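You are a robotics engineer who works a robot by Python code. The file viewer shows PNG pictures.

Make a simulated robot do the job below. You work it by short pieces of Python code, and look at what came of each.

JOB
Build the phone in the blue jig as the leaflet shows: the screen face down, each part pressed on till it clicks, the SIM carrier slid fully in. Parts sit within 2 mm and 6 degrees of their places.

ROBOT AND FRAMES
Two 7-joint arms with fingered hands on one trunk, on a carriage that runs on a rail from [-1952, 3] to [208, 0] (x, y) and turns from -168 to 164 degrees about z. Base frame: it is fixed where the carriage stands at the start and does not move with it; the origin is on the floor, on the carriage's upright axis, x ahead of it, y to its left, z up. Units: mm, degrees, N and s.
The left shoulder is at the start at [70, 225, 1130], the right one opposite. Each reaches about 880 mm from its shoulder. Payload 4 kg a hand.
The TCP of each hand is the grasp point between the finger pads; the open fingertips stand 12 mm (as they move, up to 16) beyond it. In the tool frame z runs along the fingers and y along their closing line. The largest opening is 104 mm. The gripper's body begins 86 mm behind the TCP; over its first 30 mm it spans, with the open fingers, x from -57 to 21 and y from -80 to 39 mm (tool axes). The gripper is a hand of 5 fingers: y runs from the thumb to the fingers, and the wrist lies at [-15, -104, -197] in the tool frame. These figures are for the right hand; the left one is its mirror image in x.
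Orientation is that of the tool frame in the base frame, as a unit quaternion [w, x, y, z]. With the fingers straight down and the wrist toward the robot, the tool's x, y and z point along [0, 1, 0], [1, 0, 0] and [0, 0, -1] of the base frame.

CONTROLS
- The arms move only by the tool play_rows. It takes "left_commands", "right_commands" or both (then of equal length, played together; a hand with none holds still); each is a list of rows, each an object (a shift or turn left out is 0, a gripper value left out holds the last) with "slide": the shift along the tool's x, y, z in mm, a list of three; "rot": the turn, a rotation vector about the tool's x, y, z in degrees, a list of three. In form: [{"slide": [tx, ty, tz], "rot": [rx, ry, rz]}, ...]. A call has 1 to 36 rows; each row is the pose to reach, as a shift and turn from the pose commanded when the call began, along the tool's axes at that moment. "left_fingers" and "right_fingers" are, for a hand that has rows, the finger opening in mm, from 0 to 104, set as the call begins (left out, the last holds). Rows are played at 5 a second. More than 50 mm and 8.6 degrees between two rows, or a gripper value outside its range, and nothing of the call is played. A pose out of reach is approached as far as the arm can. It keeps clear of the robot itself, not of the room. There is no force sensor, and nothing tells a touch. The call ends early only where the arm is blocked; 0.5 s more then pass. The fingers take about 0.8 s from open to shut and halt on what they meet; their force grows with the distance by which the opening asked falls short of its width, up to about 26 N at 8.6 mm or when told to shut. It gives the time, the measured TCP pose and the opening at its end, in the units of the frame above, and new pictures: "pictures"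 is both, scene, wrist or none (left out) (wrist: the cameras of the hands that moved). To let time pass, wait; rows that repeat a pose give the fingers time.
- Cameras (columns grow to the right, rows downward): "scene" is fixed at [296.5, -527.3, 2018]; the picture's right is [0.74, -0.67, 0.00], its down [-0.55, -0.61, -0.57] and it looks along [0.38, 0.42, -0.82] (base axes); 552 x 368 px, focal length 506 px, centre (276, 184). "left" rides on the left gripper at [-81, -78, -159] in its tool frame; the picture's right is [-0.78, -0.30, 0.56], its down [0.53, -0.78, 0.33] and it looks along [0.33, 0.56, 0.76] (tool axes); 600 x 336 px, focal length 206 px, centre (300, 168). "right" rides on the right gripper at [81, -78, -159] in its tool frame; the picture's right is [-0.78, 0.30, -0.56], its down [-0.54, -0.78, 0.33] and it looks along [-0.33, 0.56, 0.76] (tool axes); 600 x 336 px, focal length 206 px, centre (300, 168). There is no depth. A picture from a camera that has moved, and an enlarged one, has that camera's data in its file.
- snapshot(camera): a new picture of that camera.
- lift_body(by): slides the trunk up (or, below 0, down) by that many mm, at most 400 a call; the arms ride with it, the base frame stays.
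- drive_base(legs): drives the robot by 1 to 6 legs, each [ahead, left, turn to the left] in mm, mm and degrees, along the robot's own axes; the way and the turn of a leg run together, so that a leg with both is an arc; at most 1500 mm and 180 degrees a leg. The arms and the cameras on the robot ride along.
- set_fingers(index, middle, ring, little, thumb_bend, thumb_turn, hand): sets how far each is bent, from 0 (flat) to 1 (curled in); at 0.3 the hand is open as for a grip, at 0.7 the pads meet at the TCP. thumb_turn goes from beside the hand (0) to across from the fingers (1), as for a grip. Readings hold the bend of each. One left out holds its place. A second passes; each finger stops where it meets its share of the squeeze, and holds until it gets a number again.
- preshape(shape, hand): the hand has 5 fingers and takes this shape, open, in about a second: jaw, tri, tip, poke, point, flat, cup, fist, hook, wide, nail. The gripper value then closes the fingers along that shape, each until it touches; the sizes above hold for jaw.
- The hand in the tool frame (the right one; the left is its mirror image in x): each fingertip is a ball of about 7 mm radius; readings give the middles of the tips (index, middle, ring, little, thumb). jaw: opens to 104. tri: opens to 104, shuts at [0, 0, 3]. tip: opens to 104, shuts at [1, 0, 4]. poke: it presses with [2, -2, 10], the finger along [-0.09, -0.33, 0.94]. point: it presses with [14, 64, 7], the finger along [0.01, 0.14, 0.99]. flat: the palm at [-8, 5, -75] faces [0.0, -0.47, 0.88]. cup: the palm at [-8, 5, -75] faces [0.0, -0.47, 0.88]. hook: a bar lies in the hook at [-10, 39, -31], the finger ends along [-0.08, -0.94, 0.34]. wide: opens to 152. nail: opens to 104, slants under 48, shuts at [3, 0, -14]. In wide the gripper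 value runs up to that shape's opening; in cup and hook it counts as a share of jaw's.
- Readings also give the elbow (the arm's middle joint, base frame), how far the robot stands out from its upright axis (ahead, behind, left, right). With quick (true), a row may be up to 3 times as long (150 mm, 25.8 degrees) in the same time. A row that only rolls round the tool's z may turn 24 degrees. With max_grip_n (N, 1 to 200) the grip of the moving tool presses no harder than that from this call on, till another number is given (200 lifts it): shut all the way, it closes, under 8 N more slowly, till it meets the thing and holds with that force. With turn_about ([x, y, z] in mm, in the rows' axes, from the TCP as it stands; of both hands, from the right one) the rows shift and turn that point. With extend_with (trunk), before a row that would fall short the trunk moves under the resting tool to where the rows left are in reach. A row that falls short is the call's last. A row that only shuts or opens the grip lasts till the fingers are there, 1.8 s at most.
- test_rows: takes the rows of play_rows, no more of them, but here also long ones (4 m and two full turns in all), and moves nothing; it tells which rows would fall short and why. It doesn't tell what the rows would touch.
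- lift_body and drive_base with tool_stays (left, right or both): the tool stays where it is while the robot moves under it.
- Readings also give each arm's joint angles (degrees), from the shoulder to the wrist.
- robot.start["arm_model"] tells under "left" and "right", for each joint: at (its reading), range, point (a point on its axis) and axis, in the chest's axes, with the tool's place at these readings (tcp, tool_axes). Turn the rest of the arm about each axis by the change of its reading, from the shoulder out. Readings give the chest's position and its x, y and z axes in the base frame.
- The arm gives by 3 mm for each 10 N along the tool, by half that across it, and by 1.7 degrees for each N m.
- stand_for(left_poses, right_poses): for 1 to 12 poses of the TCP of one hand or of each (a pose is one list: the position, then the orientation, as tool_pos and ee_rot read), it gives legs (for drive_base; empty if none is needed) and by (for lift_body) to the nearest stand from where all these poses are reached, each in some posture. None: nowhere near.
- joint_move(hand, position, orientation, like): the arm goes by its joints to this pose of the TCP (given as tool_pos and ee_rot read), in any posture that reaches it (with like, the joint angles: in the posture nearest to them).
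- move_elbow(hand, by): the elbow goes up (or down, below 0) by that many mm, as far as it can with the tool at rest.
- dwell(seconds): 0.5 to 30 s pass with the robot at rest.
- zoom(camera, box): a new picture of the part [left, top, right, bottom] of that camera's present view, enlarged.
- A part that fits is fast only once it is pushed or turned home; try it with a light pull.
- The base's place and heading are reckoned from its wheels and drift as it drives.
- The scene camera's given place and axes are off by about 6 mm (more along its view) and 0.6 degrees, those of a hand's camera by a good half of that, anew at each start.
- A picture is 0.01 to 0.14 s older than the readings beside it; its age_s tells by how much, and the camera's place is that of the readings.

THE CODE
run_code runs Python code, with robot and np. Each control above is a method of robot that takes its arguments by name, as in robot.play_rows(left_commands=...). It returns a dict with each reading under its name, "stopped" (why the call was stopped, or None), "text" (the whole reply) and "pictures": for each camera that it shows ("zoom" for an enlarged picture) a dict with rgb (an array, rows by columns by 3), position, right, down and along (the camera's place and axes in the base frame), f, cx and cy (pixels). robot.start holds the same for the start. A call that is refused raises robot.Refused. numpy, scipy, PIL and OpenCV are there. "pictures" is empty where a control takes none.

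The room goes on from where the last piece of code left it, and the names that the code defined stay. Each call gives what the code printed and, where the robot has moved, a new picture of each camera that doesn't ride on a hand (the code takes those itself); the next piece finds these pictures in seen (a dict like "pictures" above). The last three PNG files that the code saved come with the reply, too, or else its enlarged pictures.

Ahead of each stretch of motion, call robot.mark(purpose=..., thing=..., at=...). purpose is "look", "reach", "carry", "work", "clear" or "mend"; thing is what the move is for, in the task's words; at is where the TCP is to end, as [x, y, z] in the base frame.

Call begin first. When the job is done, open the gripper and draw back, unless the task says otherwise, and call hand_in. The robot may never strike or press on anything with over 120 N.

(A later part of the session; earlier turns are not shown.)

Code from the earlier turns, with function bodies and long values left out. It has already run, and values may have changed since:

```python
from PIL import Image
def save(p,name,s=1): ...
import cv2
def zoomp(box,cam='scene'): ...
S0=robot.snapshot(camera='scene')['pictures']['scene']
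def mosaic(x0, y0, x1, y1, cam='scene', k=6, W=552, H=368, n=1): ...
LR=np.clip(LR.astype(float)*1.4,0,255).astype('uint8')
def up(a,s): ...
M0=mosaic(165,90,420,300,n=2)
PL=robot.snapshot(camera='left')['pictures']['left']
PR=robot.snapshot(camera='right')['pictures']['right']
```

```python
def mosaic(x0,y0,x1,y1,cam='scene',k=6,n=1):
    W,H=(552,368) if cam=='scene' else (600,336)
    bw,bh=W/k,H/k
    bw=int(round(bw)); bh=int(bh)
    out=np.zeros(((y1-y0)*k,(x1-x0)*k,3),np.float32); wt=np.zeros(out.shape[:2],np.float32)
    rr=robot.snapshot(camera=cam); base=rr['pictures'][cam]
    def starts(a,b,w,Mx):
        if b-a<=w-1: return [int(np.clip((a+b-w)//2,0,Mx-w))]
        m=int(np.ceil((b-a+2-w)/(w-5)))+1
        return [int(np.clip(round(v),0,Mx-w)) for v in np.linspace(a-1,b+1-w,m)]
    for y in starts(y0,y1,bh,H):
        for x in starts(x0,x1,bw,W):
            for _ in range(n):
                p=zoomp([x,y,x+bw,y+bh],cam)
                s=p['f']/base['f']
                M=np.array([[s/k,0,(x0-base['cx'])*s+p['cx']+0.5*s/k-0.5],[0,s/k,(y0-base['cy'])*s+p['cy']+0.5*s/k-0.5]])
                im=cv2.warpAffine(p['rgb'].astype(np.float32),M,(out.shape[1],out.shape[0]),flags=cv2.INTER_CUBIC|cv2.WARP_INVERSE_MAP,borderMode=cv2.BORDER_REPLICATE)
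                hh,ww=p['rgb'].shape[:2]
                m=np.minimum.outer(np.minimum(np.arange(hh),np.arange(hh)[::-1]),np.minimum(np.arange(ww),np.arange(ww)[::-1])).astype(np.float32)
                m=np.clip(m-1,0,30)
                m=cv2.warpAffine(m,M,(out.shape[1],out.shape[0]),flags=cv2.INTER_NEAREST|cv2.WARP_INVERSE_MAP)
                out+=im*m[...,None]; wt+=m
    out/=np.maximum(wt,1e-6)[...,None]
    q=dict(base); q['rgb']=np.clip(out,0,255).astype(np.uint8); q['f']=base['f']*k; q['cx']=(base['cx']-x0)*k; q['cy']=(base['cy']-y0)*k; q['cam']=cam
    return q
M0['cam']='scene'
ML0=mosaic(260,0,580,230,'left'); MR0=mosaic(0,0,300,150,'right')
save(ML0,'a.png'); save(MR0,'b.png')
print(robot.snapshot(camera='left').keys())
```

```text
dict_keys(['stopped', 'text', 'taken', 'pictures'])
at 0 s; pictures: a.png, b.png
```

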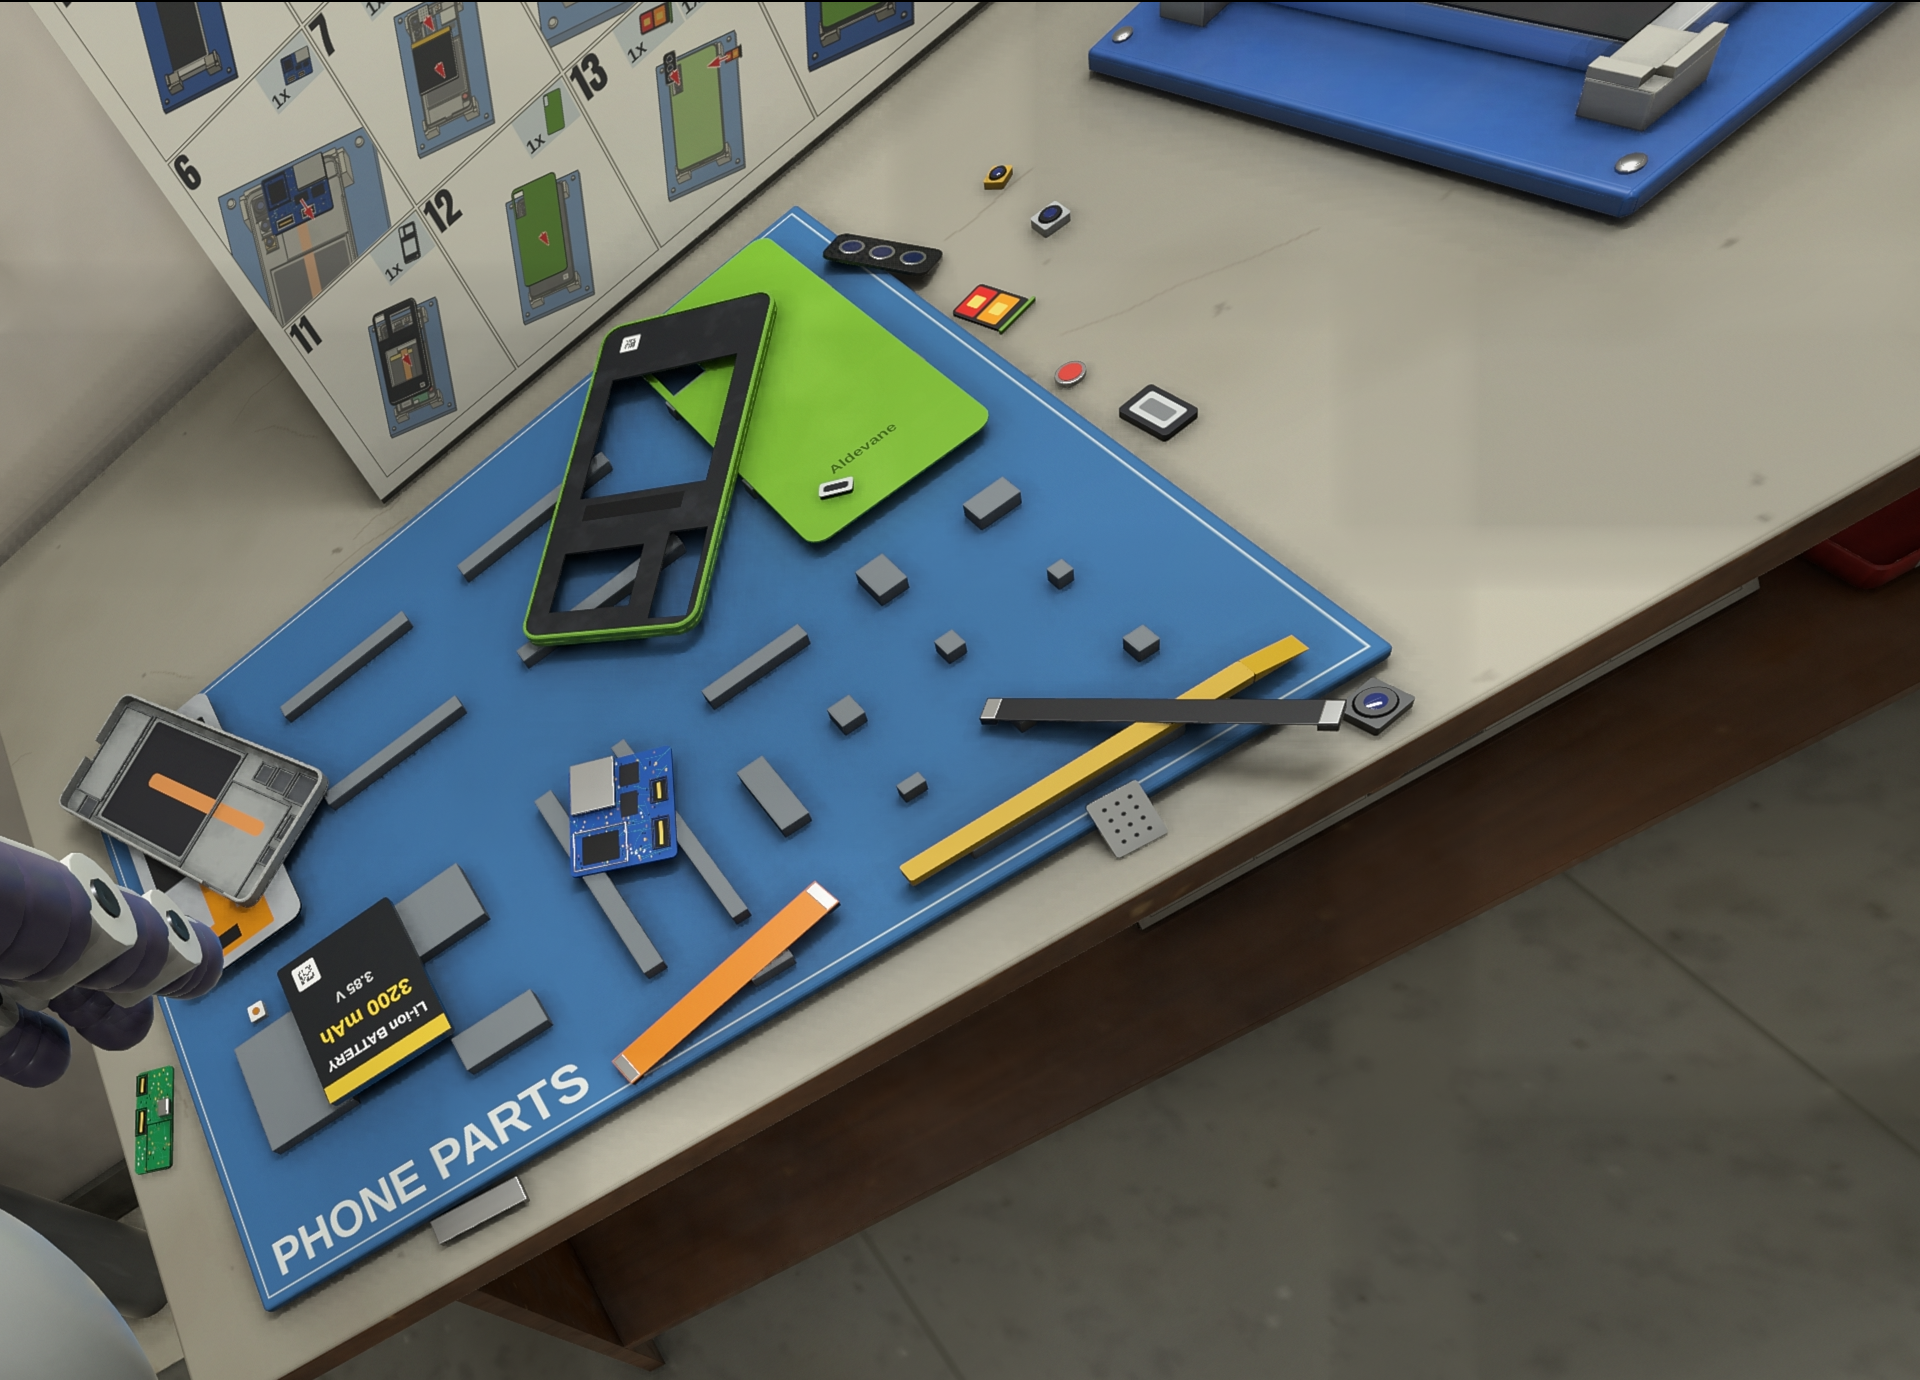

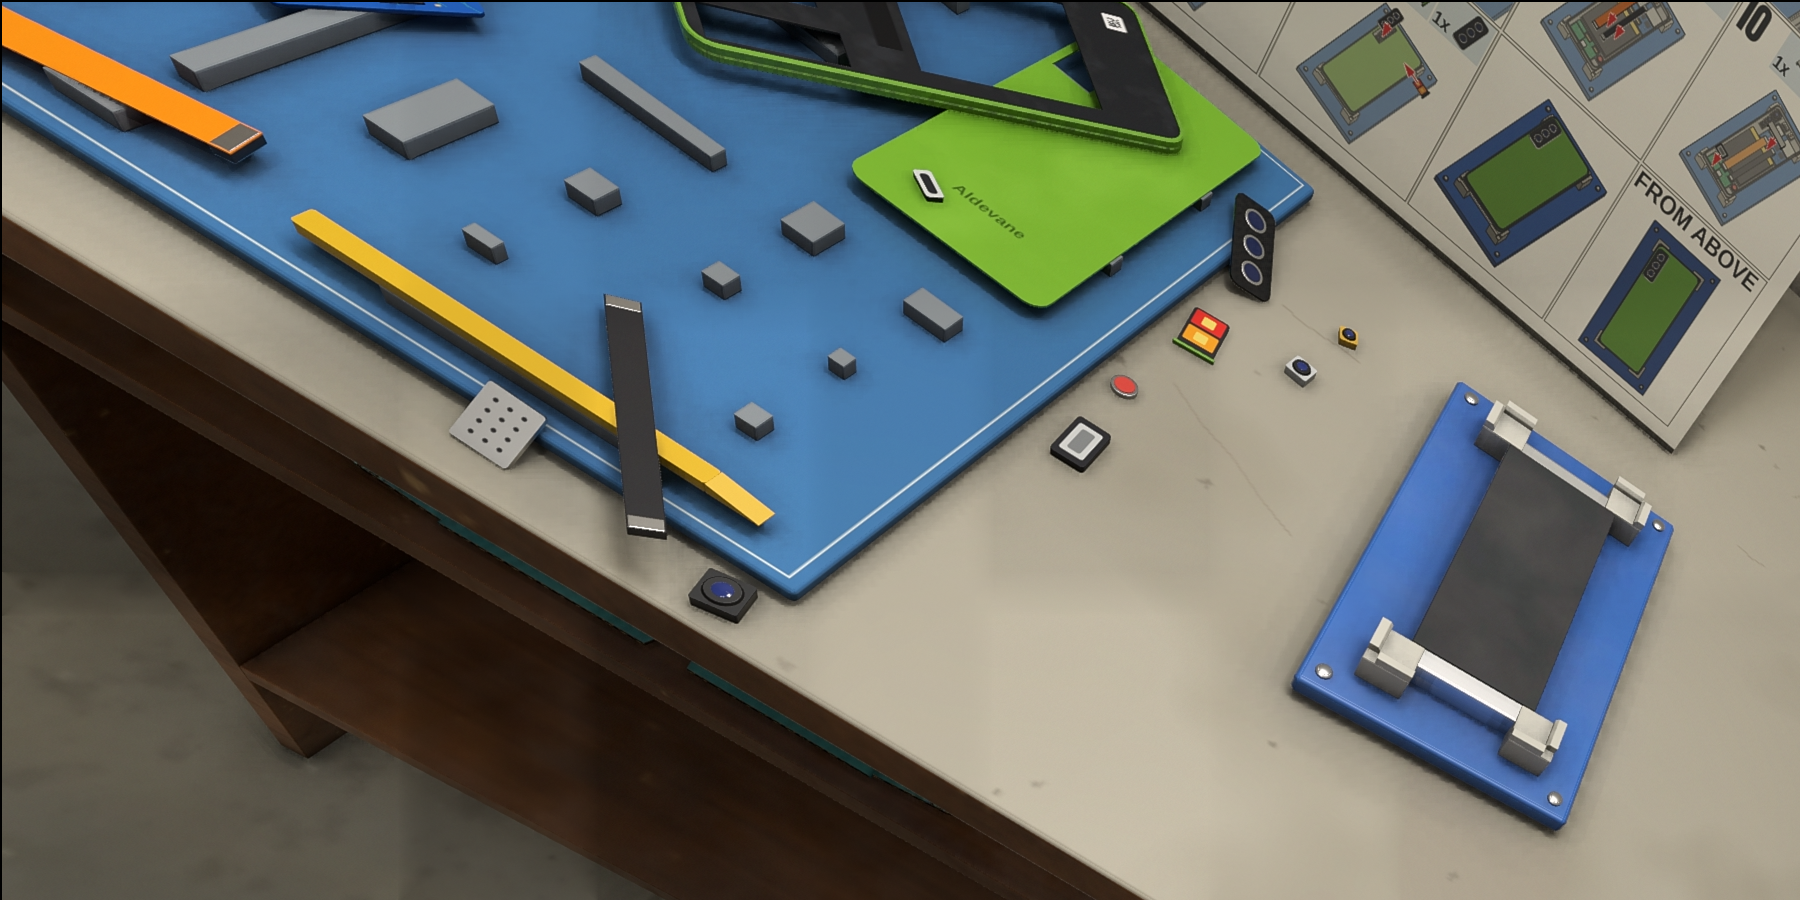

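```python
from scipy.spatial.transform import Rotation as Rot
from scipy.optimize import least_squares
np.set_printoptions(precision=2,suppress=True,linewidth=160)
CAL={'scene':np.zeros(6),'left':np.zeros(6),'right':np.zeros(6)}
def camRT(p,cal=None):
    cal=(cal or CAL)[p['cam']]
    R=np.array([p['right'],p['down'],p['along']]).T
    u,s,vt=np.linalg.svd(R); R=u@vt
    return R@Rot.from_rotvec(np.radians(cal[3:6])).as_matrix(), np.array(p['position'])+R@cal[:3]
def proj(p,X,cal=None):
    R,T=camRT(p,cal); c=(np.asarray(X,float)-T)@R
    return np.stack([p['f']*c[...,0]/c[...,2]+p['cx']-0.5,p['f']*c[...,1]/c[...,2]+p['cy']-0.5],-1)
def ray(p,uv,cal=None):
    R,T=camRT(p,cal); d=R@np.array([(uv[0]+.5-p['cx'])/p['f'],(uv[1]+.5-p['cy'])/p['f'],1]); return T,d/np.linalg.norm(d)
def onz(p,uv,z):
    T,d=ray(p,uv); return T+d*(z-T[2])/d[2]
def tri(obs,cal=None):
    A=np.zeros((3,3));b=np.zeros(3); rs=[]
    for p,uv in obs:
        T,d=ray(p,uv,cal); P=np.eye(3)-np.outer(d,d); A+=P;b+=P@T; rs.append((P,T))
    X=np.linalg.solve(A,b); return X,max(np.linalg.norm(P@(X-T)) for P,T in rs)
pts={
'matNR':[(614,952),(1369,646),(789,576)],'matFR':[(1111,554),(794,213),(1303,186)],'matNL':[(47,388),(268,1298),None],
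'motor':[(894,774),(1070,372),(1125,385)],'spk':[(845,829),(1158,409),(1081,441)],'camS':[(1059,739),(1050,213),(1301,367)],
'camG':[(1118,699),(998,173),(1349,334)],'camB':[(574,962),(1376,700),(723,589)],'ear':[(781,630),(836,486),(928,184)],
'qr':[(965,448),(630,343),(1113,21)],'sNL':[(988,1040),(1631,163),(1323,671)],'sFL':[(1226,757),(1122,35),(1470,399)],
'sFR':[(1423,883),None,(1657,526)],'sNR':[(1190,1183),None,(1554,799)],'sens':[(293,306),(256,1011),None],'bqr':[(324,337),(306,974),None],
'lens':[(1043,628),(882,252),(1253,245)],'shield':[(485,848),(1127,818),(497,424)]}
OBS={k:[(p,uv) for p,uv in zip((M0,ML0,MR0),v) if uv] for k,v in pts.items()}
for k in OBS: print(k,*tri(OBS[k]))
def BA(OBS,extra=None,verbose=True):
    ks=list(OBS); X0=np.array([tri(OBS[k])[0] for k in ks])
    def unp(x): return {'scene':x[:6],'left':x[6:12],'right':x[12:18]},dict(zip(ks,x[18:].reshape(-1,3)))
    def res(x):
        cal,X=unp(x); r=[]
        for k in ks:
            for p,uv in OBS[k]:
                dist=np.linalg.norm(X[k]-p['position'])
                sig=np.hypot(0.8,0.12*p['f']/dist)
                r+=list((proj(p,X[k],cal)-uv)/sig)
        r+=list(cal['scene']/[4,4,6,.4,.4,.4])+list(cal['left']/[2,2,3,.25,.25,.25])+list(cal['right']/[2,2,3,.25,.25,.25])
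        r+=[(X['matNR'][2]-X['matFR'][2])/.1,(X['matNR'][2]-X['matNL'][2])/.1]+[(X['sNL'][2]-X[k][2])/.2 for k in('sFL','sFR','sNR')]
        if extra: r+=extra(cal,X)
        return np.array(r)
    s=least_squares(res,np.r_[CAL['scene'],CAL['left'],CAL['right'],X0.ravel()],loss='soft_l1')
    cal,X=unp(s.x); cov=np.linalg.inv(s.jac.T@s.jac); sd=np.sqrt(np.diag(cov))
    if verbose:
        print('rms',np.sqrt(np.mean(s.fun**2)),cal,sd[:18])
        for i,k in enumerate(ks): print(k,X[k],sd[18+3*i:21+3*i],round(tri(OBS[k],cal)[1],2))
    return cal,X
cal,X=BA(OBS); CAL.update(cal)
```

```text
matNR [697.31 -51.27 817.72] 5.315223875394505
matFR [1021.67  -51.09  817.14] 8.592088857353897
matNL [726.99 437.41 730.8 ] 4.888616842991565
motor [858.46 -66.79 811.2 ] 6.95350073997743
spk [820.19 -72.97 812.44] 6.46191744117175
camS [ 927.58 -106.05  814.43] 7.440622915668805
camG [ 964.91 -109.08  813.58] 7.869682544071829
camB [681.73 -41.96 815.32] 5.434685749833251
ear [868.04  20.5  826.12] 8.022959084747015
qr [1007.98   36.73  830.15] 9.87136629893453
sNL [ 787.57 -194.71  824.1 ] 5.456227856705951
sFL [ 973.7  -167.23  822.55] 7.767464295630717
sFR [ 980.39 -273.35  829.18] 3.496663844308283
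sNR [ 801.27 -298.91  823.69] 3.2595510585729506
sens [836.85 356.6  789.01] 8.483327350559621
bqr [831.   321.08 799.71] 7.84320446766709
lens [965.44 -58.78 818.3 ] 8.542081993502025
shield [689.69  29.15 814.89] 5.838987984543026
rms 0.5353425271695242 {'scene': array([-0.42,  0.38, -7.78,  0.57, -0.38,  0.05]), 'left': array([ 2.94, -0.13,  3.03,  0.4 ,  0.03,  0.26]), 'right': array([-0.23, -1.54, -7.52,  0.17, -0.16, -0.28])} [3.4  3.46 8.17 0.17 0.18 0.21 3.73 1.8  4.28 0.16 0.22 0.2  1.78 2.23 4.05 0.16 0.19 0.21]
matNR [691.24 -45.39 832.17] [4.23 2.8  6.35] 0.13
matFR [1009.88  -46.05  832.18] [7.24 3.24 6.35] 0.36
matNL [691.17 383.21 832.17] [4.83 5.93 6.35] 0.14
motor [849.25 -61.07 826.35] [5.64 2.95 6.41] 0.16
spk [811.67 -67.01 827.45] [5.28 2.89 6.4 ] 0.16
camS [917.58 -99.81 829.01] [6.28 3.04 6.42] 0.18
camG [ 954.37 -102.85  828.1 ] [6.65 3.11 6.44] 0.24
camB [675.98 -36.19 829.9 ] [4.12 2.82 6.34] 0.24
ear [857.83  24.41 842.36] [5.75 3.16 6.25] 0.2
qr [995.78  40.21 845.93] [7.13 3.42 6.25] 0.17
sNL [ 780.98 -186.94  836.24] [4.98 2.93 6.39] 0.22
sFL [ 963.6  -160.13  836.21] [6.74 3.19 6.39] 0.32
sFR [ 978.74 -263.36  836.22] [6.87 3.61 6.39] 0.14
sNR [ 796.1  -290.08  836.24] [5.07 3.4  6.39] 0.18
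sens [812.92 338.16 837.27] [5.94 5.45 6.68] 0.02
bqr [808.56 306.12 844.84] [5.78 5.1  6.52] 0.08
lens [954.46 -53.39 833.37] [6.66 3.12 6.37] 0.37
shield [682.95  33.23 831.42] [4.22 3.08 6.31] 0.29
at 0 s; pictures: none, as the robot has not moved
```

```python
def ortho(p,xr,yr,z,s=4,grid=10,lab=True,plane=None):
    # image up = +x, left = +y
    xs=np.arange(xr[1],xr[0],-1/s); ys=np.arange(yr[1],yr[0],-1/s)
    Yg,Xg=np.meshgrid(ys,xs); Z=np.full_like(Xg,z) if plane is None else plane(Xg,Yg)
    uv=proj(p,np.stack([Xg,Yg,Z],-1)).astype(np.float32)
    im=cv2.remap(p['rgb'],uv[...,0],uv[...,1],cv2.INTER_CUBIC).copy()
    if grid:
        for x in range(int(np.ceil(xr[0]/grid))*grid,int(xr[1])+1,grid):
            v=int(round((xr[1]-x)*s)); cv2.line(im,(0,v),(12,v),(255,0,255),1); cv2.putText(im,str(x),(13,v+4),0,0.4,(255,0,255),1)
        for y in range(int(np.ceil(yr[0]/grid))*grid,int(yr[1])+1,grid):
            u=int(round((yr[1]-y)*s)); cv2.line(im,(u,0),(u,12),(255,0,255),1); cv2.putText(im,str(y),(u-12,24),0,0.4,(255,0,255),1)
    return im
def sv(a,name='a.png'): Image.fromarray(a).save(name)
sv(ortho(M0,(650,1060),(-320,440),838,2.5,50))
```

```text
at 0 s; pictures: a.png
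```

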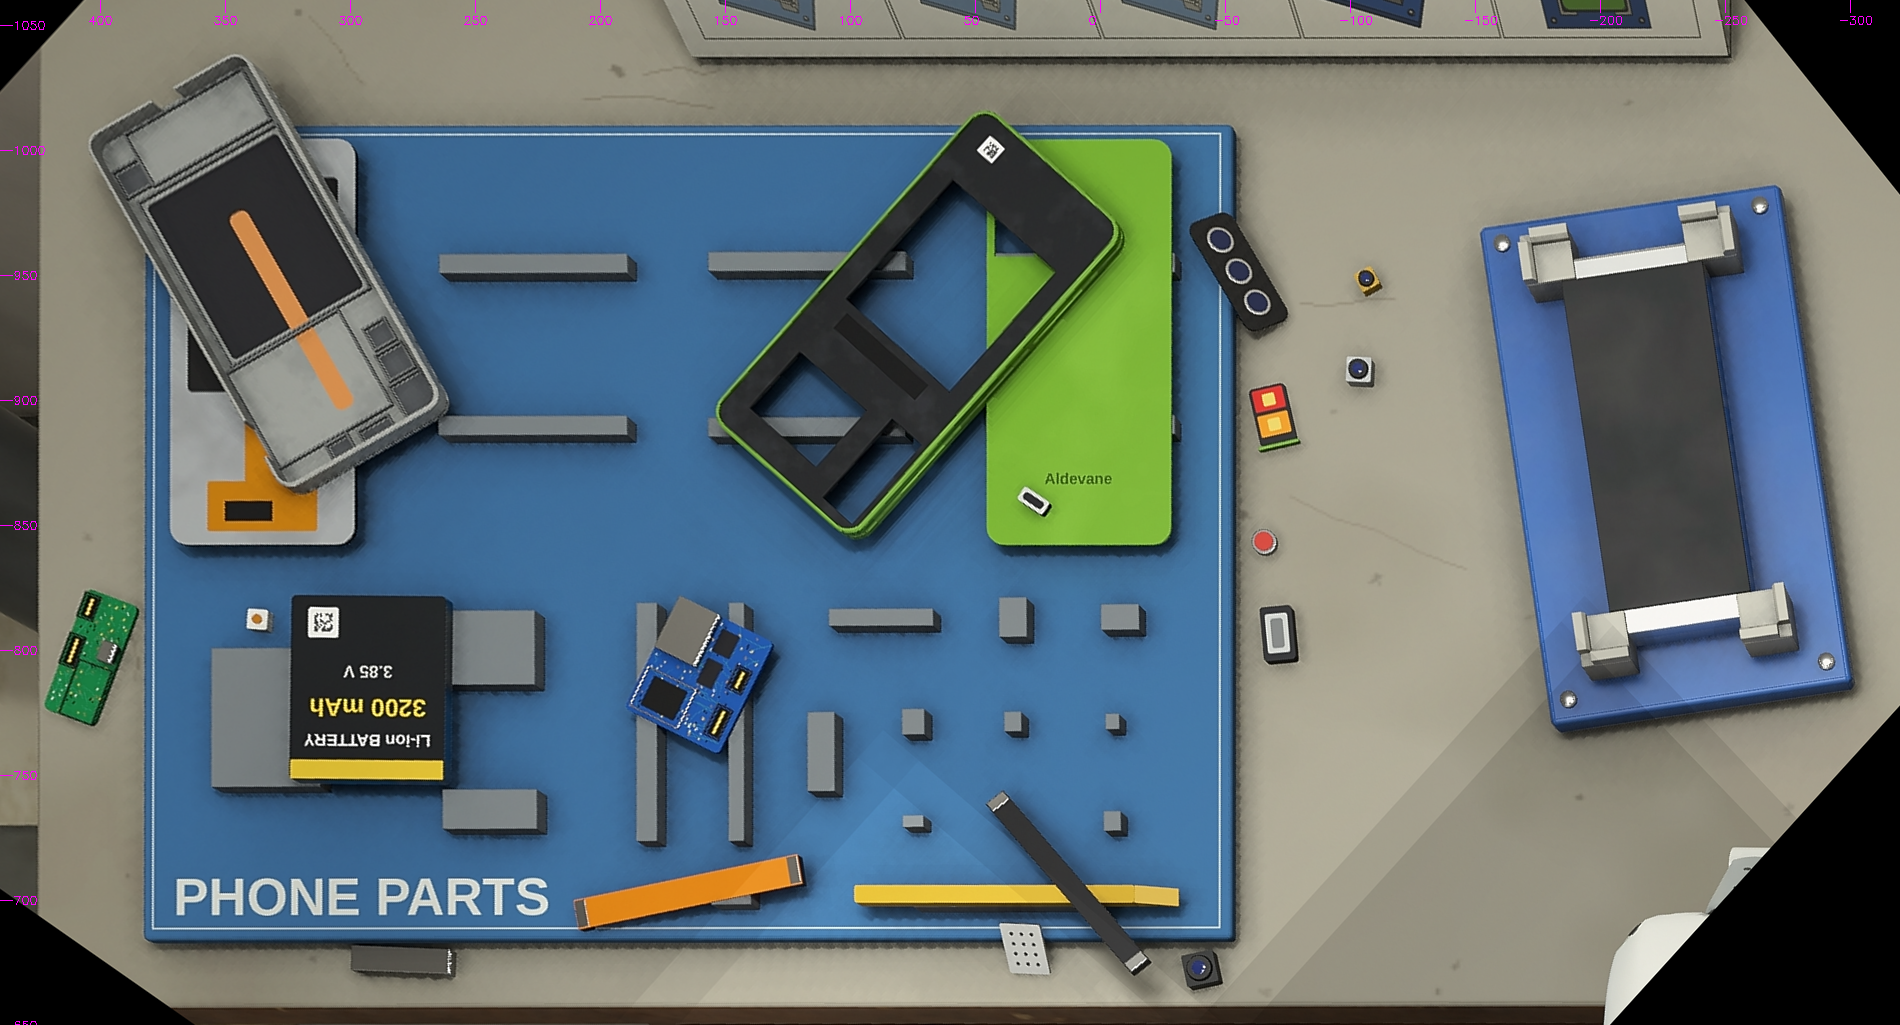

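```python
AM=robot.start['arm_model']
def fk(h,q):
    m=AM[h]; R=np.eye(3); t=np.zeros(3); el=None
    for i in range(7):
        a=np.array(m['axis'][i]); a/=np.linalg.norm(a); p=np.array(m['point'][i])
        if i==3: el=R@p+t
        Ri=Rot.from_rotvec(a*np.radians(q[i]-m['at'][i])).as_matrix()
        t=R@(p-Ri@p)+t; R=R@Ri
    return R@np.array(m['tcp'])+t, R@np.array(m['tool_axes']).T, el
def Rz(a): return Rot.from_euler('z',a,degrees=True).as_matrix()
R0=np.array([[0,1,0],[1,0,0],[0,0,-1.]]).T
def Rt(yaw,tx=0,ty=0): return Rz(yaw)@R0@Rot.from_euler('xy',[tx,ty],degrees=True).as_matrix()
def quat(R): q=Rot.from_matrix(R).as_quat(); return [q[3],q[0],q[1],q[2]]
def q2R(q): return Rot.from_quat([q[1],q[2],q[3],q[0]]).as_matrix()
def ikall(h,P,R,base=(208,0,1130),n=36):
    # analytic S-R-S sweep
    m=AM[h]; Rb=Rz(base[1]); Pc=Rb.T@(np.array(P,float)-[base[0],0,base[2]]); Rc=Rb.T@R
    S=np.array(m['point'][1]); E0=np.array(m['point'][3]); W0=np.array(m['point'][5]); T0=np.array(m['tcp']); Rt0=np.array(m['tool_axes']).T
    ax=[np.array(a)/np.linalg.norm(a) for a in m['axis']]; at=np.array(m['at']); rg=np.array(m['range'])
    W=Pc+Rc@Rt0.T@(W0-T0); d=np.linalg.norm(W-S)
    qs=np.linspace(2,144,285); Ws=E0+Rot.from_rotvec(np.outer(np.radians(qs-at[3]),ax[3])).apply(W0-E0); ds=np.linalg.norm(Ws-S,axis=1)
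    if d>ds.max() or d<ds.min(): return d,[]
    i=np.argmin(abs(ds-d)); q4=qs[i]; R4=Rot.from_rotvec(ax[3]*np.radians(q4-at[3]))
    u=(Ws[i]-S)/ds[i]; v=(W-S)/d; Ra=Rot.align_vectors([v],[u])[0]
    def dec(Rm,a,b,c):
        out=[]; cc=Rm.apply(c)
        A=a@(c-(b@c)*b); B=a@np.cross(b,c); C=a@cc-(a@b)*(b@c); r=np.hypot(A,B)
        if abs(C)>r: return out
        for sg in(1,-1):
            t2=np.arctan2(B,A)+sg*np.arccos(C/r); R2=Rot.from_rotvec(b*t2); c2=R2.apply(c)
            p1=c2-(a@c2)*a; p2=cc-(a@cc)*a; t1=np.arctan2(a@np.cross(p1,p2),p1@p2)
            t3=((Rot.from_rotvec(a*t1)*R2).inv()*Rm).as_rotvec()@c; out.append(np.degrees([t1,t2,t3]))
        return out
    sols=[]
    for ph in np.linspace(0,2*np.pi,n,endpoint=False):
        Rs=Rot.from_rotvec(v*ph)*Ra; Rw=(Rs*R4).inv()*Rot.from_matrix(Rc@Rt0.T)
        for s in dec(Rs,*ax[:3]):
            for w in dec(Rw,*ax[4:]):
                q=np.r_[s+at[:3],q4,w+at[4:]]; q=(q+180)%360-180
                mg=np.minimum(q-rg[:,0],rg[:,1]-q).min()
                if mg>0: sols.append((mg,q,Rb@(S+Rs.apply(E0-S))+[base[0],0,base[2]]))
    return d,sols
def best(h,P,R,base):
    d,s=ikall(h,P,R,base); sg=np.sign(AM[h]['at'][5])
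    s=[x for x in s if np.sign(x[1][5])==sg and x[2][2]>930]
    if not s: return (round(d),None)
    b=max(s,key=lambda x:x[0]); return (round(d),round(b[0]),b[1].round(),b[2].round())
print(best('right',[536.8,-328.3,1113],Rt(0),(0,0,1130)))
for h,P,nm in(('right',[880,-225,850],'jig'),('left',[880,-225,850],'jig'),('left',[945,335,850],'mid'),('right',[945,335,850],'mid')):
  for th in ((0,) if (h,nm)==('right','jig') else (0,-20,-45) if h=='left' else (30,50)):
    print(h,nm,th,[(yaw,)+best(h,P,Rt(yaw),(208,th,1200))[:2] for yaw in (-120,-82,-63,-30,8,45,75,98,117,140)])
```

```text
(422, 33, array([ 135.,   67., -112.,  108.,  -92.,   74., -139.]), array([ 183., -530., 1231.]))
right jig 0 [(-120, 666, None), (-82, 601, 27), (-63, 569, 31), (-30, 528, 34), (8, 524, 39), (45, 566, 30), (75, 618, 46), (98, 657, 17), (117, 686, None), (140, 710, None)]
left jig 0 [(-120, 777, None), (-82, 710, None), (-63, 684, None), (-30, 664, None), (8, 687, None), (45, 745, None), (75, 798, None), (98, 833, None), (117, 855, None), (140, 869, None)]
left jig -20 [(-120, 697, None), (-82, 631, 34), (-63, 605, 37), (-30, 586, 36), (8, 611, 25), (45, 669, None), (75, 722, None), (98, 756, None), (117, 777, None), (140, 790, None)]
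left jig -45 [(-120, 605, 47), (-82, 539, 66), (-63, 513, 58), (-30, 490, 53), (8, 513, 35), (45, 570, 27), (75, 623, 20), (98, 657, 16), (117, 678, None), (140, 692, None)]
left mid 0 [(-120, 772, None), (-82, 718, None), (-63, 684, None), (-30, 629, 41), (8, 592, 58), (45, 604, 49), (75, 644, 31), (98, 684, None), (117, 718, None), (140, 754, None)]
left mid -20 [(-120, 715, None), (-82, 664, None), (-63, 631, 40), (-30, 574, 64), (8, 533, 64), (45, 539, 46), (75, 576, 33), (98, 615, 27), (117, 648, 28), (140, 685, None)]
left mid -45 [(-120, 686, None), (-82, 642, 32), (-63, 611, 38), (-30, 553, 43), (8, 503, 42), (45, 497, 44), (75, 526, 47), (98, 563, 44), (117, 596, 43), (140, 635, 29)]
right mid 30 [(-120, 859, None), (-82, 815, None), (-63, 784, None), (-30, 725, None), (8, 674, None), (45, 665, None), (75, 692, None), (98, 728, None), (117, 762, None), (140, 802, None)]
right mid 50 [(-120, 781, None), (-82, 736, None), (-63, 704, None), (-30, 646, 30), (8, 596, 39), (45, 590, 31), (75, 619, 27), (98, 656, 20), (117, 690, None), (140, 729, None)]
at 0 s; pictures: none, as the robot has not moved
```

```python
PR['cam']='right'; PL['cam']='left'; S0['cam']='scene'
print('wall base',onz(PR,(560/2,665/2),0),onz(PR,(580/2,580/2),0))
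tests=[('mid',[945,335,850],(-63,117)),('rest',[922,225,850],(-90,0,90)),('screen',[922,335,845],(-90,)),('jig',[880,-225,860],(-82,8,98)),('jigfar',[950,-225,860],(-82,8,-120,45)),('jignear',[812,-235,860],(-82,8,98)),
('sub',[800,402,840],(-110,-20,70)),('batt',[785,293,845],(-90,0,90)),('brk',[678,280,840],(-90,0,90)),('camB',[676,-36,840],(-82,8)),('camG',[954,-103,840],(-72,18)),('rear',[930,72,850],(-132,48)),('cover',[922,10,845],(-90,)),('flexB',[708,12,850],(-50,130))]
for th,zz in((-35,1130),(-45,1130),(-45,1230)):
    print(th,zz)
    for nm,P,ys in tests: print('  ',nm,[(y,)+best('left',P,Rt(y),(208,th,zz))[:2] for y in ys])
```

```text
wall base [  350.84 -1058.49     0.  ] [  566.27 -1041.79     0.  ]
-35 1130
   mid [(-63, 598, 44), (117, 597, 36)]
   rest [(-90, 579, 39), (0, 442, 41), (90, 520, 22)]
   screen [(-90, 624, 29)]
   jig [(-82, 558, 62), (8, 535, 34), (98, 683, None)]
   jigfar [(-82, 620, 46), (8, 586, 39), (-120, 687, None), (45, 644, 27)]
   jignear [(-82, 505, 56), (8, 496, 32), (98, 644, 8)]
   sub [(-110, 582, 27), (-20, 448, 37), (70, 403, 32)]
   batt [(-90, 486, 35), (0, 341, 19), (90, 388, 21)]
   brk [(-90, 394, 23), (0, 252, 2), (90, 286, 8)]
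   camB [(-82, 306, 12), (8, 268, 5)]
   camG [(-72, 568, 64), (18, 535, 35)]
   rear [(-132, 622, 25), (48, 483, 27)]
   cover [(-90, 550, 52)]
   flexB [(-50, 274, 6), (130, 439, 18)]
-45 1130
   mid [(-63, 598, 32), (117, 582, 40)]
   rest [(-90, 571, 30), (0, 430, 38), (90, 497, 30)]
   screen [(-90, 622, 27)]
   jig [(-82, 522, 62), (8, 495, 31), (98, 643, 11)]
   jigfar [(-82, 585, 60), (8, 548, 36), (-120, 653, 22), (45, 604, 26)]
   jignear [(-82, 468, 47), (8, 456, 28), (98, 603, 2)]
   sub [(-110, 587, 23), (-20, 458, 37), (70, 399, 32)]
   batt [(-90, 487, 23), (0, 342, 19), (90, 373, 26)]
   brk [(-90, 401, 14), (0, 260, 3), (90, 271, 6)]
   camB [(-82, 279, 7), (8, 231, None)]
   camG [(-72, 539, 64), (18, 500, 33)]
   rear [(-132, 601, 27), (48, 453, 23)]
   cover [(-90, 528, 51)]
   flexB [(-50, 250, 2), (130, 403, 16)]
-45 1230
   mid [(-63, 619, 40), (117, 605, 44)]
   rest [(-90, 594, 41), (0, 459, 44), (90, 523, 30)]
   screen [(-90, 644, 31)]
   jig [(-82, 545, 68), (8, 519, 36), (98, 662, None)]
   jigfar [(-82, 606, 52), (8, 570, 43), (-120, 672, None), (45, 624, 32)]
   jignear [(-82, 494, 54), (8, 482, 30), (98, 623, 5)]
   sub [(-110, 611, 16), (-20, 488, 34), (70, 434, 38)]
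   batt [(-90, 515, 24), (0, 380, 27), (90, 408, 26)]
   brk [(-90, 435, 18), (0, 310, 13), (90, 320, 15)]
   camB [(-82, 326, 16), (8, 286, 8)]
   camG [(-72, 565, 68), (18, 527, 41)]
   rear [(-132, 623, 31), (48, 481, 34)]
   cover [(-90, 553, 54)]
   flexB [(-50, 298, 10), (130, 435, 26)]
at 0 s; pictures: none, as the robot has not moved
```

```python
M1=mosaic(165,90,420,300,n=2)
ST=dict(robot.start); LOG=[]
def upd(r):
    for k,v in r.items():
        if k not in('pictures',): ST[k]=v
    if r.get('stopped'): print('STOPPED:',r['stopped'])
    return r
def pose(h='left'): return np.array(ST[h+'_tool_pos'],float),q2R(ST[h+'_ee_rot'])
def yawof(R): return np.degrees(np.arctan2(R[1,1],R[0,1]))
def show(h='left'):
    P,R=pose(h); print('t',ST['t'],h,P,'yaw %.2f'%yawof(R),'z-axis',R[:,2].round(4).tolist(),'w',ST[h+'_grip_width'],ST[h+'_shape'],'\n q',ST[h+'_joint angles'],'elbow',ST[h+'_elbow'],'chest',ST['chest position'],'\n tips',ST[h+'_fingertips'])
robot.mark(purpose='reach',thing='mid frame',at=[945,335,850])
r=upd(robot.drive_base(legs=[[205,0,0],[0,0,-37]]))
print(r['text'])
```

```text
t: 3.5
left_tool_pos: [803.1, -148.5, 1117.1]
left_ee_rot: [0.0, 0.892, 0.453, 0.0]
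left_grip_width: 103.3
left_shape: jaw
left_bend: [0.3, 0.3, 0.3, 0.3, 0.3, 0.97]
left_fingertips: [[-6.4, 58.2, 2.6], [10.4, 59.1, 4.0], [27.8, 60.3, -0.1], [43.1, 56.9, -18.5], [0.1, -59.8, 1.3]]
left_joint angles: [84.7, 45.4, -49.0, 102.9, 63.6, -103.1, 43.9]
left_elbow: [721.7, 178.2, 1121.7]
right_tool_pos: [438.3, -581.8, 1112.7]
right_ee_rot: [0.0, 0.891, 0.453, 0.0]
right_grip_width: 103.7
right_shape: jaw
right_bend: [0.3, 0.3, 0.3, 0.3, 0.3, 0.97]
right_fingertips: [[6.2, 57.5, 3.1], [-10.8, 58.5, 3.5], [-27.7, 59.1, 0.2], [-42.5, 56.6, -18.8], [-0.2, -59.3, 2.0]]
right_joint angles: [80.7, 61.2, -44.3, 107.7, -108.7, 98.8, -143.6]
right_elbow: [92.2, -557.8, 1115.5]
trunk travel left (down, up): [-625.0, 315.0]
robot x, y, heading: [198.8, 1.9, -36.2]
stands out: [652.0, 1990.0, 538.0, 1497.0]
chest position: [198.0, -0.3, 1129.6]
chest axes: [[0.8077, -0.5896, -0.0001], [0.5896, 0.8077, -0.0005], [0.0004, 0.0004, 1.0]]
at 3 s; pictures: scene, 140_zoom.png, 141_zoom.png, 142_zoom.png
```

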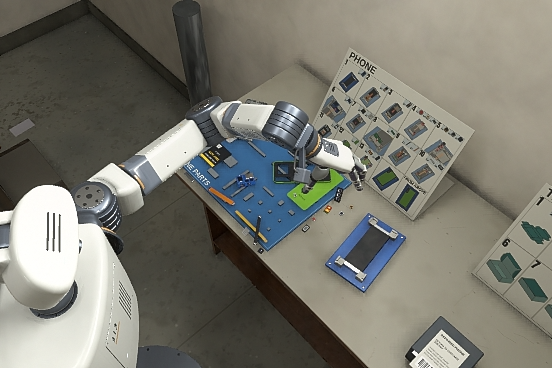

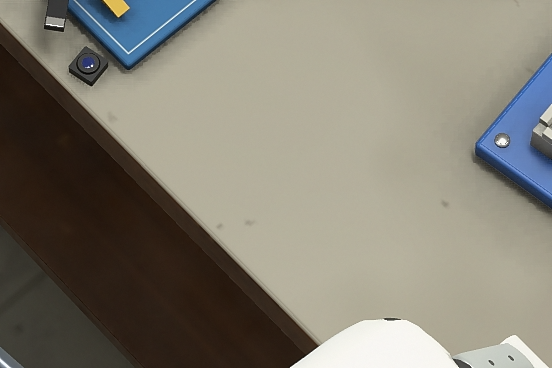

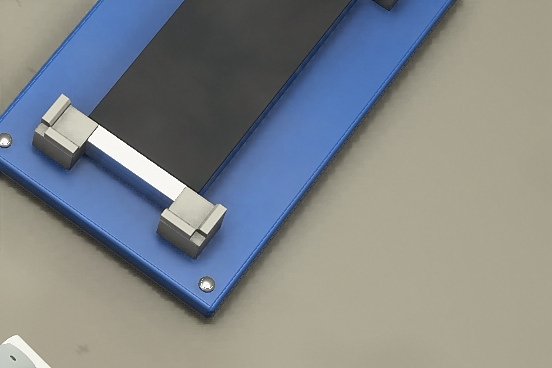

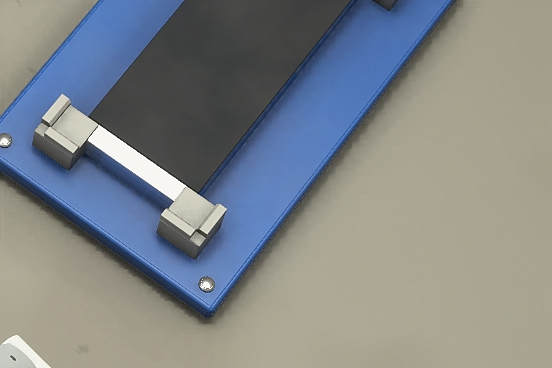

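```python
def snap(cam='left'):
    p=robot.snapshot(camera=cam)['pictures'][cam]; p['cam']=cam; return p
V1=mosaic(0,0,600,336,'left'); V1['pose']=pose()
sv(cv2.resize(V1['rgb'],None,fx=.5,fy=.5,interpolation=cv2.INTER_AREA))
```

```text
at 3 s; pictures: a.png
```

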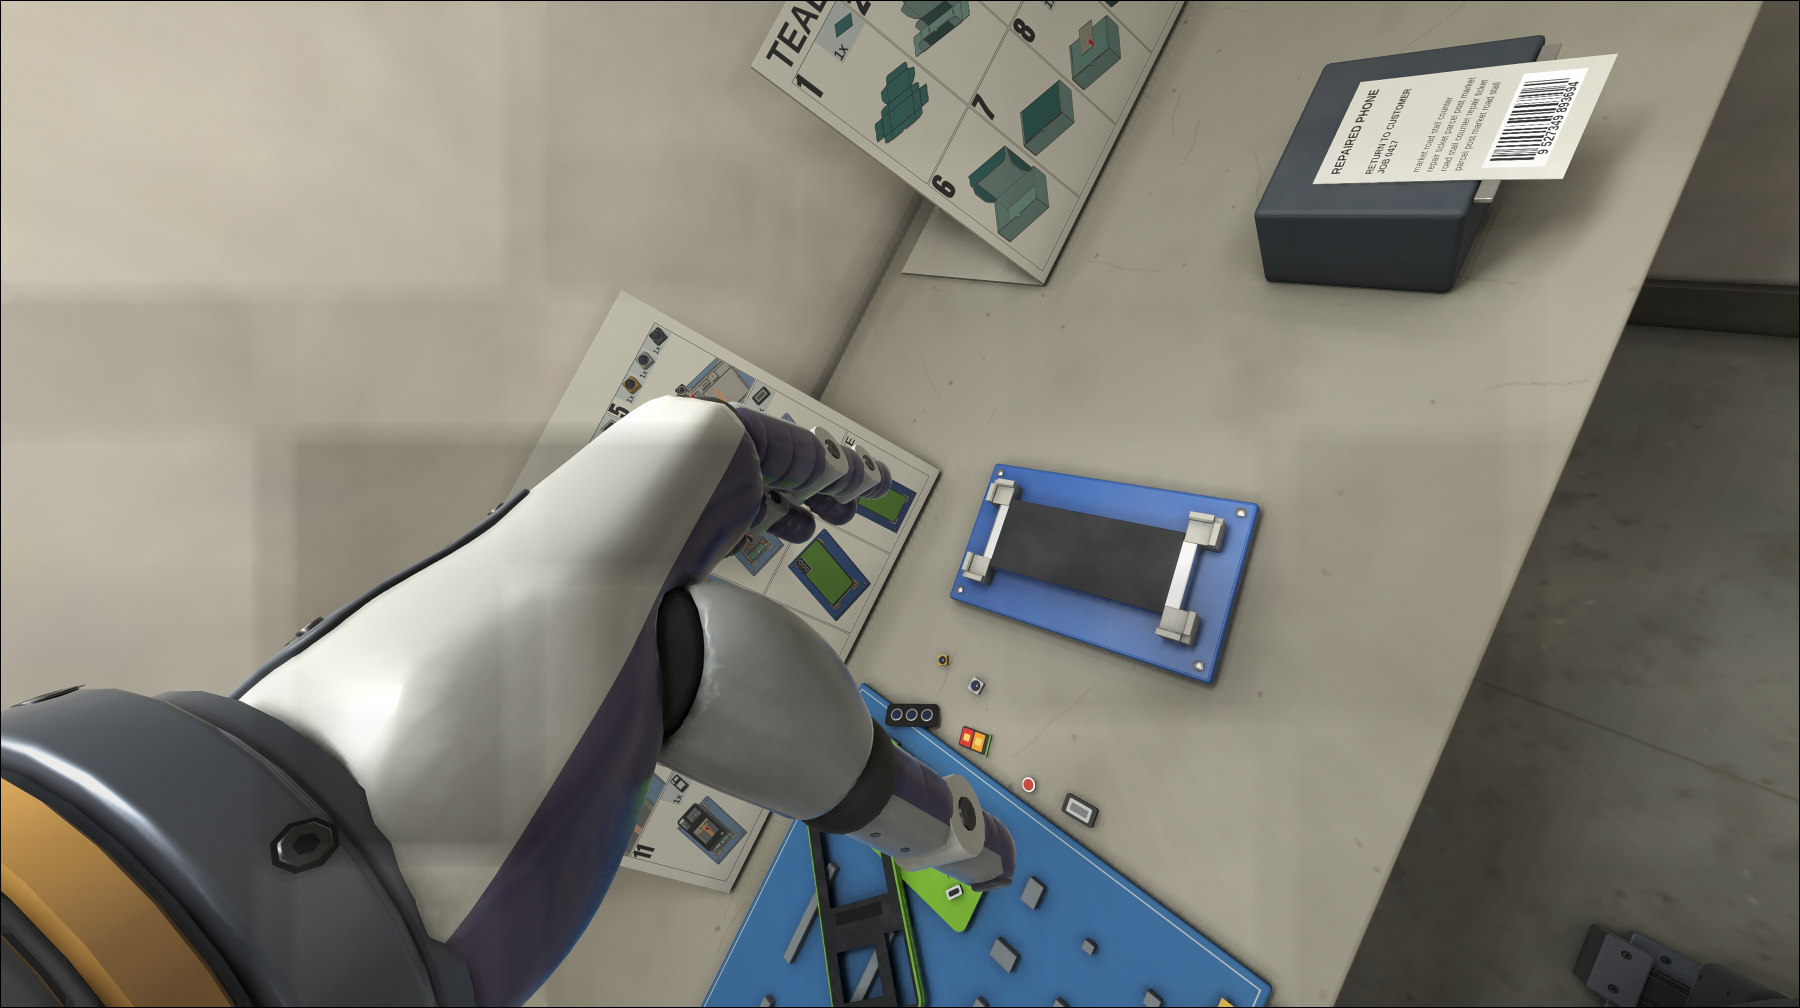

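```python
Z=mosaic(140,0,260,190,'scene',k=6)
sv(cv2.resize(Z['rgb'],None,fx=.7,fy=.7))
for uv in((186,8),(205,125),(200,150)):
    print(uv,[onz(S0,uv,z).round() .tolist() for z in (0,400,800,1000)])
print([onz(PL,(555/2,420/2),z).round().tolist() for z in(0,400)])
```

```text
(186, 8) [[1738.0, 1951.0, -0.0], [1452.0, 1461.0, 400.0], [1167.0, 970.0, 800.0], [1024.0, 725.0, 1000.0]]
(205, 125) [[1213.0, 1066.0, 0.0], [1031.0, 751.0, 400.0], [850.0, 435.0, 800.0], [759.0, 277.0, 1000.0]]
(200, 150) [[1090.0, 948.0, 0.0], [932.0, 656.0, 400.0], [775.0, 364.0, 800.0], [696.0, 218.0, 1000.0]]
[[1216.0, 1023.0, 0.0], [990.0, 751.0, 400.0]]
at 3 s; pictures: a.png
```

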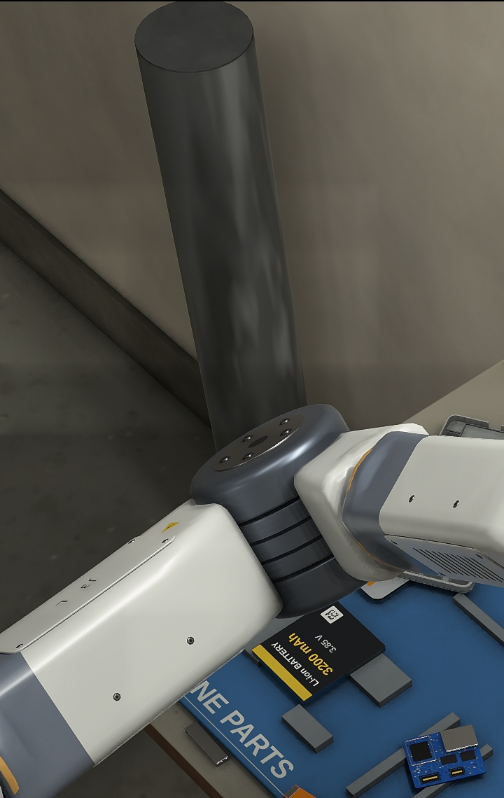

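```python
from scipy.spatial.transform import Slerp
from scipy.interpolate import PchipInterpolator
CMD={'P':pose()[0].copy(),'R':Rt(yawof(pose()[1]))}
def rel_rows(path):
    P0,Rr=CMD['P'],CMD['R']
    return [{'slide':(Rr.T@(P-P0)).round(3).tolist(),'rot':np.degrees(Rot.from_matrix(Rr.T@R).as_rotvec()).round(3).tolist()} for P,R in path]
def cur6():
    R=CMD['R']; e=Rot.from_matrix(R@R0.T).as_euler('ZXY',degrees=True)
    yaw=e[0]; D=Rot.from_matrix(Rt(yaw).T@R)
    # solve yaw,tx,ty
    s=least_squares(lambda a:Rot.from_matrix(Rt(*a).T@R).as_rotvec(),[yaw,0,0]); return np.r_[CMD['P'],s.x]
def plan(wps,v=42,w=8.0,vend=None):
    # wps: [x,y,z,yaw(,tx,ty)] ; smooth path through them, eased at both ends
    A=np.array([cur6()]+[list(q)+[0]*(6-len(q)) for q in wps],float)
    d=np.maximum(np.linalg.norm(np.diff(A[:,:3],axis=0),axis=1)/v,np.linalg.norm(np.diff(A[:,3:],axis=0),axis=1)/w)+1e-3
    s=np.r_[0,np.cumsum(d)]; F=PchipInterpolator(s,A) if len(A)>2 else (lambda t:A[0]+np.outer(t/s[-1],A[1]-A[0]))
    ss=np.linspace(0,s[-1],400); B=F(ss)
    dd=np.maximum(np.linalg.norm(np.diff(B[:,:3],axis=0),axis=1)/v,np.linalg.norm(np.diff(B[:,3:],axis=0),axis=1)/w)+1e-9
    c=np.r_[0,np.cumsum(dd)]; Lt=c[-1]
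    n=int(np.ceil(Lt+(1.0 if Lt>1.5 else 0)))
    wt=np.ones(max(n,1))
    if Lt>1.5: wt[0]=.55; wt[-1]=.45
    u=np.cumsum(wt)/wt.sum()*Lt
    B=F(np.interp(u,c,ss)); return [(b[:3],Rt(*b[3:])) for b in B]
def play(path,fingers=None,grip=None,hand='left'):
    r=None
    while path:
        k=min(len(path),36)
        for i in range(k):
            if Rot.from_matrix(CMD['R'].T@path[i][1]).magnitude()>np.radians(176): k=i; break
        seg,path=path[:k],path[k:]
        kw={hand+'_commands':rel_rows(seg)}
        if fingers is not None: kw[hand+'_fingers']=float(fingers)
        if grip is not None: kw['max_grip_n']=float(grip)
        r=upd(robot.play_rows(**kw)); CMD['P'],CMD['R']=seg[-1][0].copy(),seg[-1][1].copy()
        if r.get('stopped'):
            print(r['text']); CMD['P'],CMD['R']=pose(); break
        fingers=None
    return r
def go(*wps,v=42,w=8.0,fingers=None,grip=None,hold=0):
    path=plan(wps,v,w); path+=[path[-1]]*hold
    r=play(path,fingers,grip); P,R=pose()
    print('t %.1f'%ST['t'],'at',P,'err',P-CMD['P'],'rot err',np.degrees(Rot.from_matrix(R@CMD['R'].T).as_rotvec()),'w',ST['left_grip_width'])
    return r
def test(*wps,v=42,w=8.0):
    path=plan(wps,v,w)[:36]; r=robot.test_rows(left_commands=rel_rows(path)); print(r['text'])
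def fing(wd,grip=None,n=1):
    r=play([(CMD['P'],CMD['R'])]*n,wd,grip); print('w',ST['left_grip_width'],ST['left_fingertips'],pose()[0]-CMD['P']); return r
test([870,130,1010,-50],[940,332,930,-63])
robot.mark(purpose='reach',thing='mid frame',at=[945,335,850])
upd(robot.preshape(shape='tri',hand='left')); show()
go([870,130,1010,-50],fingers=96); show()
V2=mosaic(0,0,600,336,'left'); V2['pose']=pose()
sv(cv2.resize(V2['rgb'],None,fx=.5,fy=.5,interpolation=cv2.INTER_AREA))
```

```text
every row is in reach
left fingertips at the last pose, as now bent (base frame): [[961.0, 278.0, 927.0], [976.0, 285.0, 926.0], [992.0, 292.0, 930.0], [1004.0, 301.0, 949.0], [913.0, 385.0, 928.0]]
t 4.4 left [ 802.4 -148.6 1117.4] yaw -36.15 z-axis [0.0, 0.0, -1.0] w 102.1 tri 
 q [84.7, 45.5, -49.0, 102.9, 63.6, -103.1, 43.9] elbow [726.0, 183.7, 1119.5] chest [197.6, -0.6, 1129.6] 
 tips [[-8.1, 57.0, 3.2], [9.1, 58.8, 3.7], [25.2, -7.7, -51.7], [35.3, -9.1, -55.1], [0.1, -59.8, 1.3]]
t 6.7 at [ 869.9  130.8 1010.9] err [-0.1  0.8  0.9] rot err [-0.18 -0.19  0.13] w 95.9
t 6.7 left [ 869.9  130.8 1010.9] yaw -49.87 z-axis [0.0033, -0.0031, -1.0] w 95.9 tri 
 q [52.5, 98.3, -43.8, 103.4, 101.3, -60.5, -7.0] elbow [570.7, 425.0, 1161.7] chest [197.7, -0.7, 1129.6] 
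 tips [[-7.8, 55.1, 4.5], [9.2, 55.2, 3.3], [25.3, -7.4, -55.3], [35.8, -8.9, -61.9], [0.8, -56.4, 2.7]]
at 7 s; pictures: scene, a.png
```

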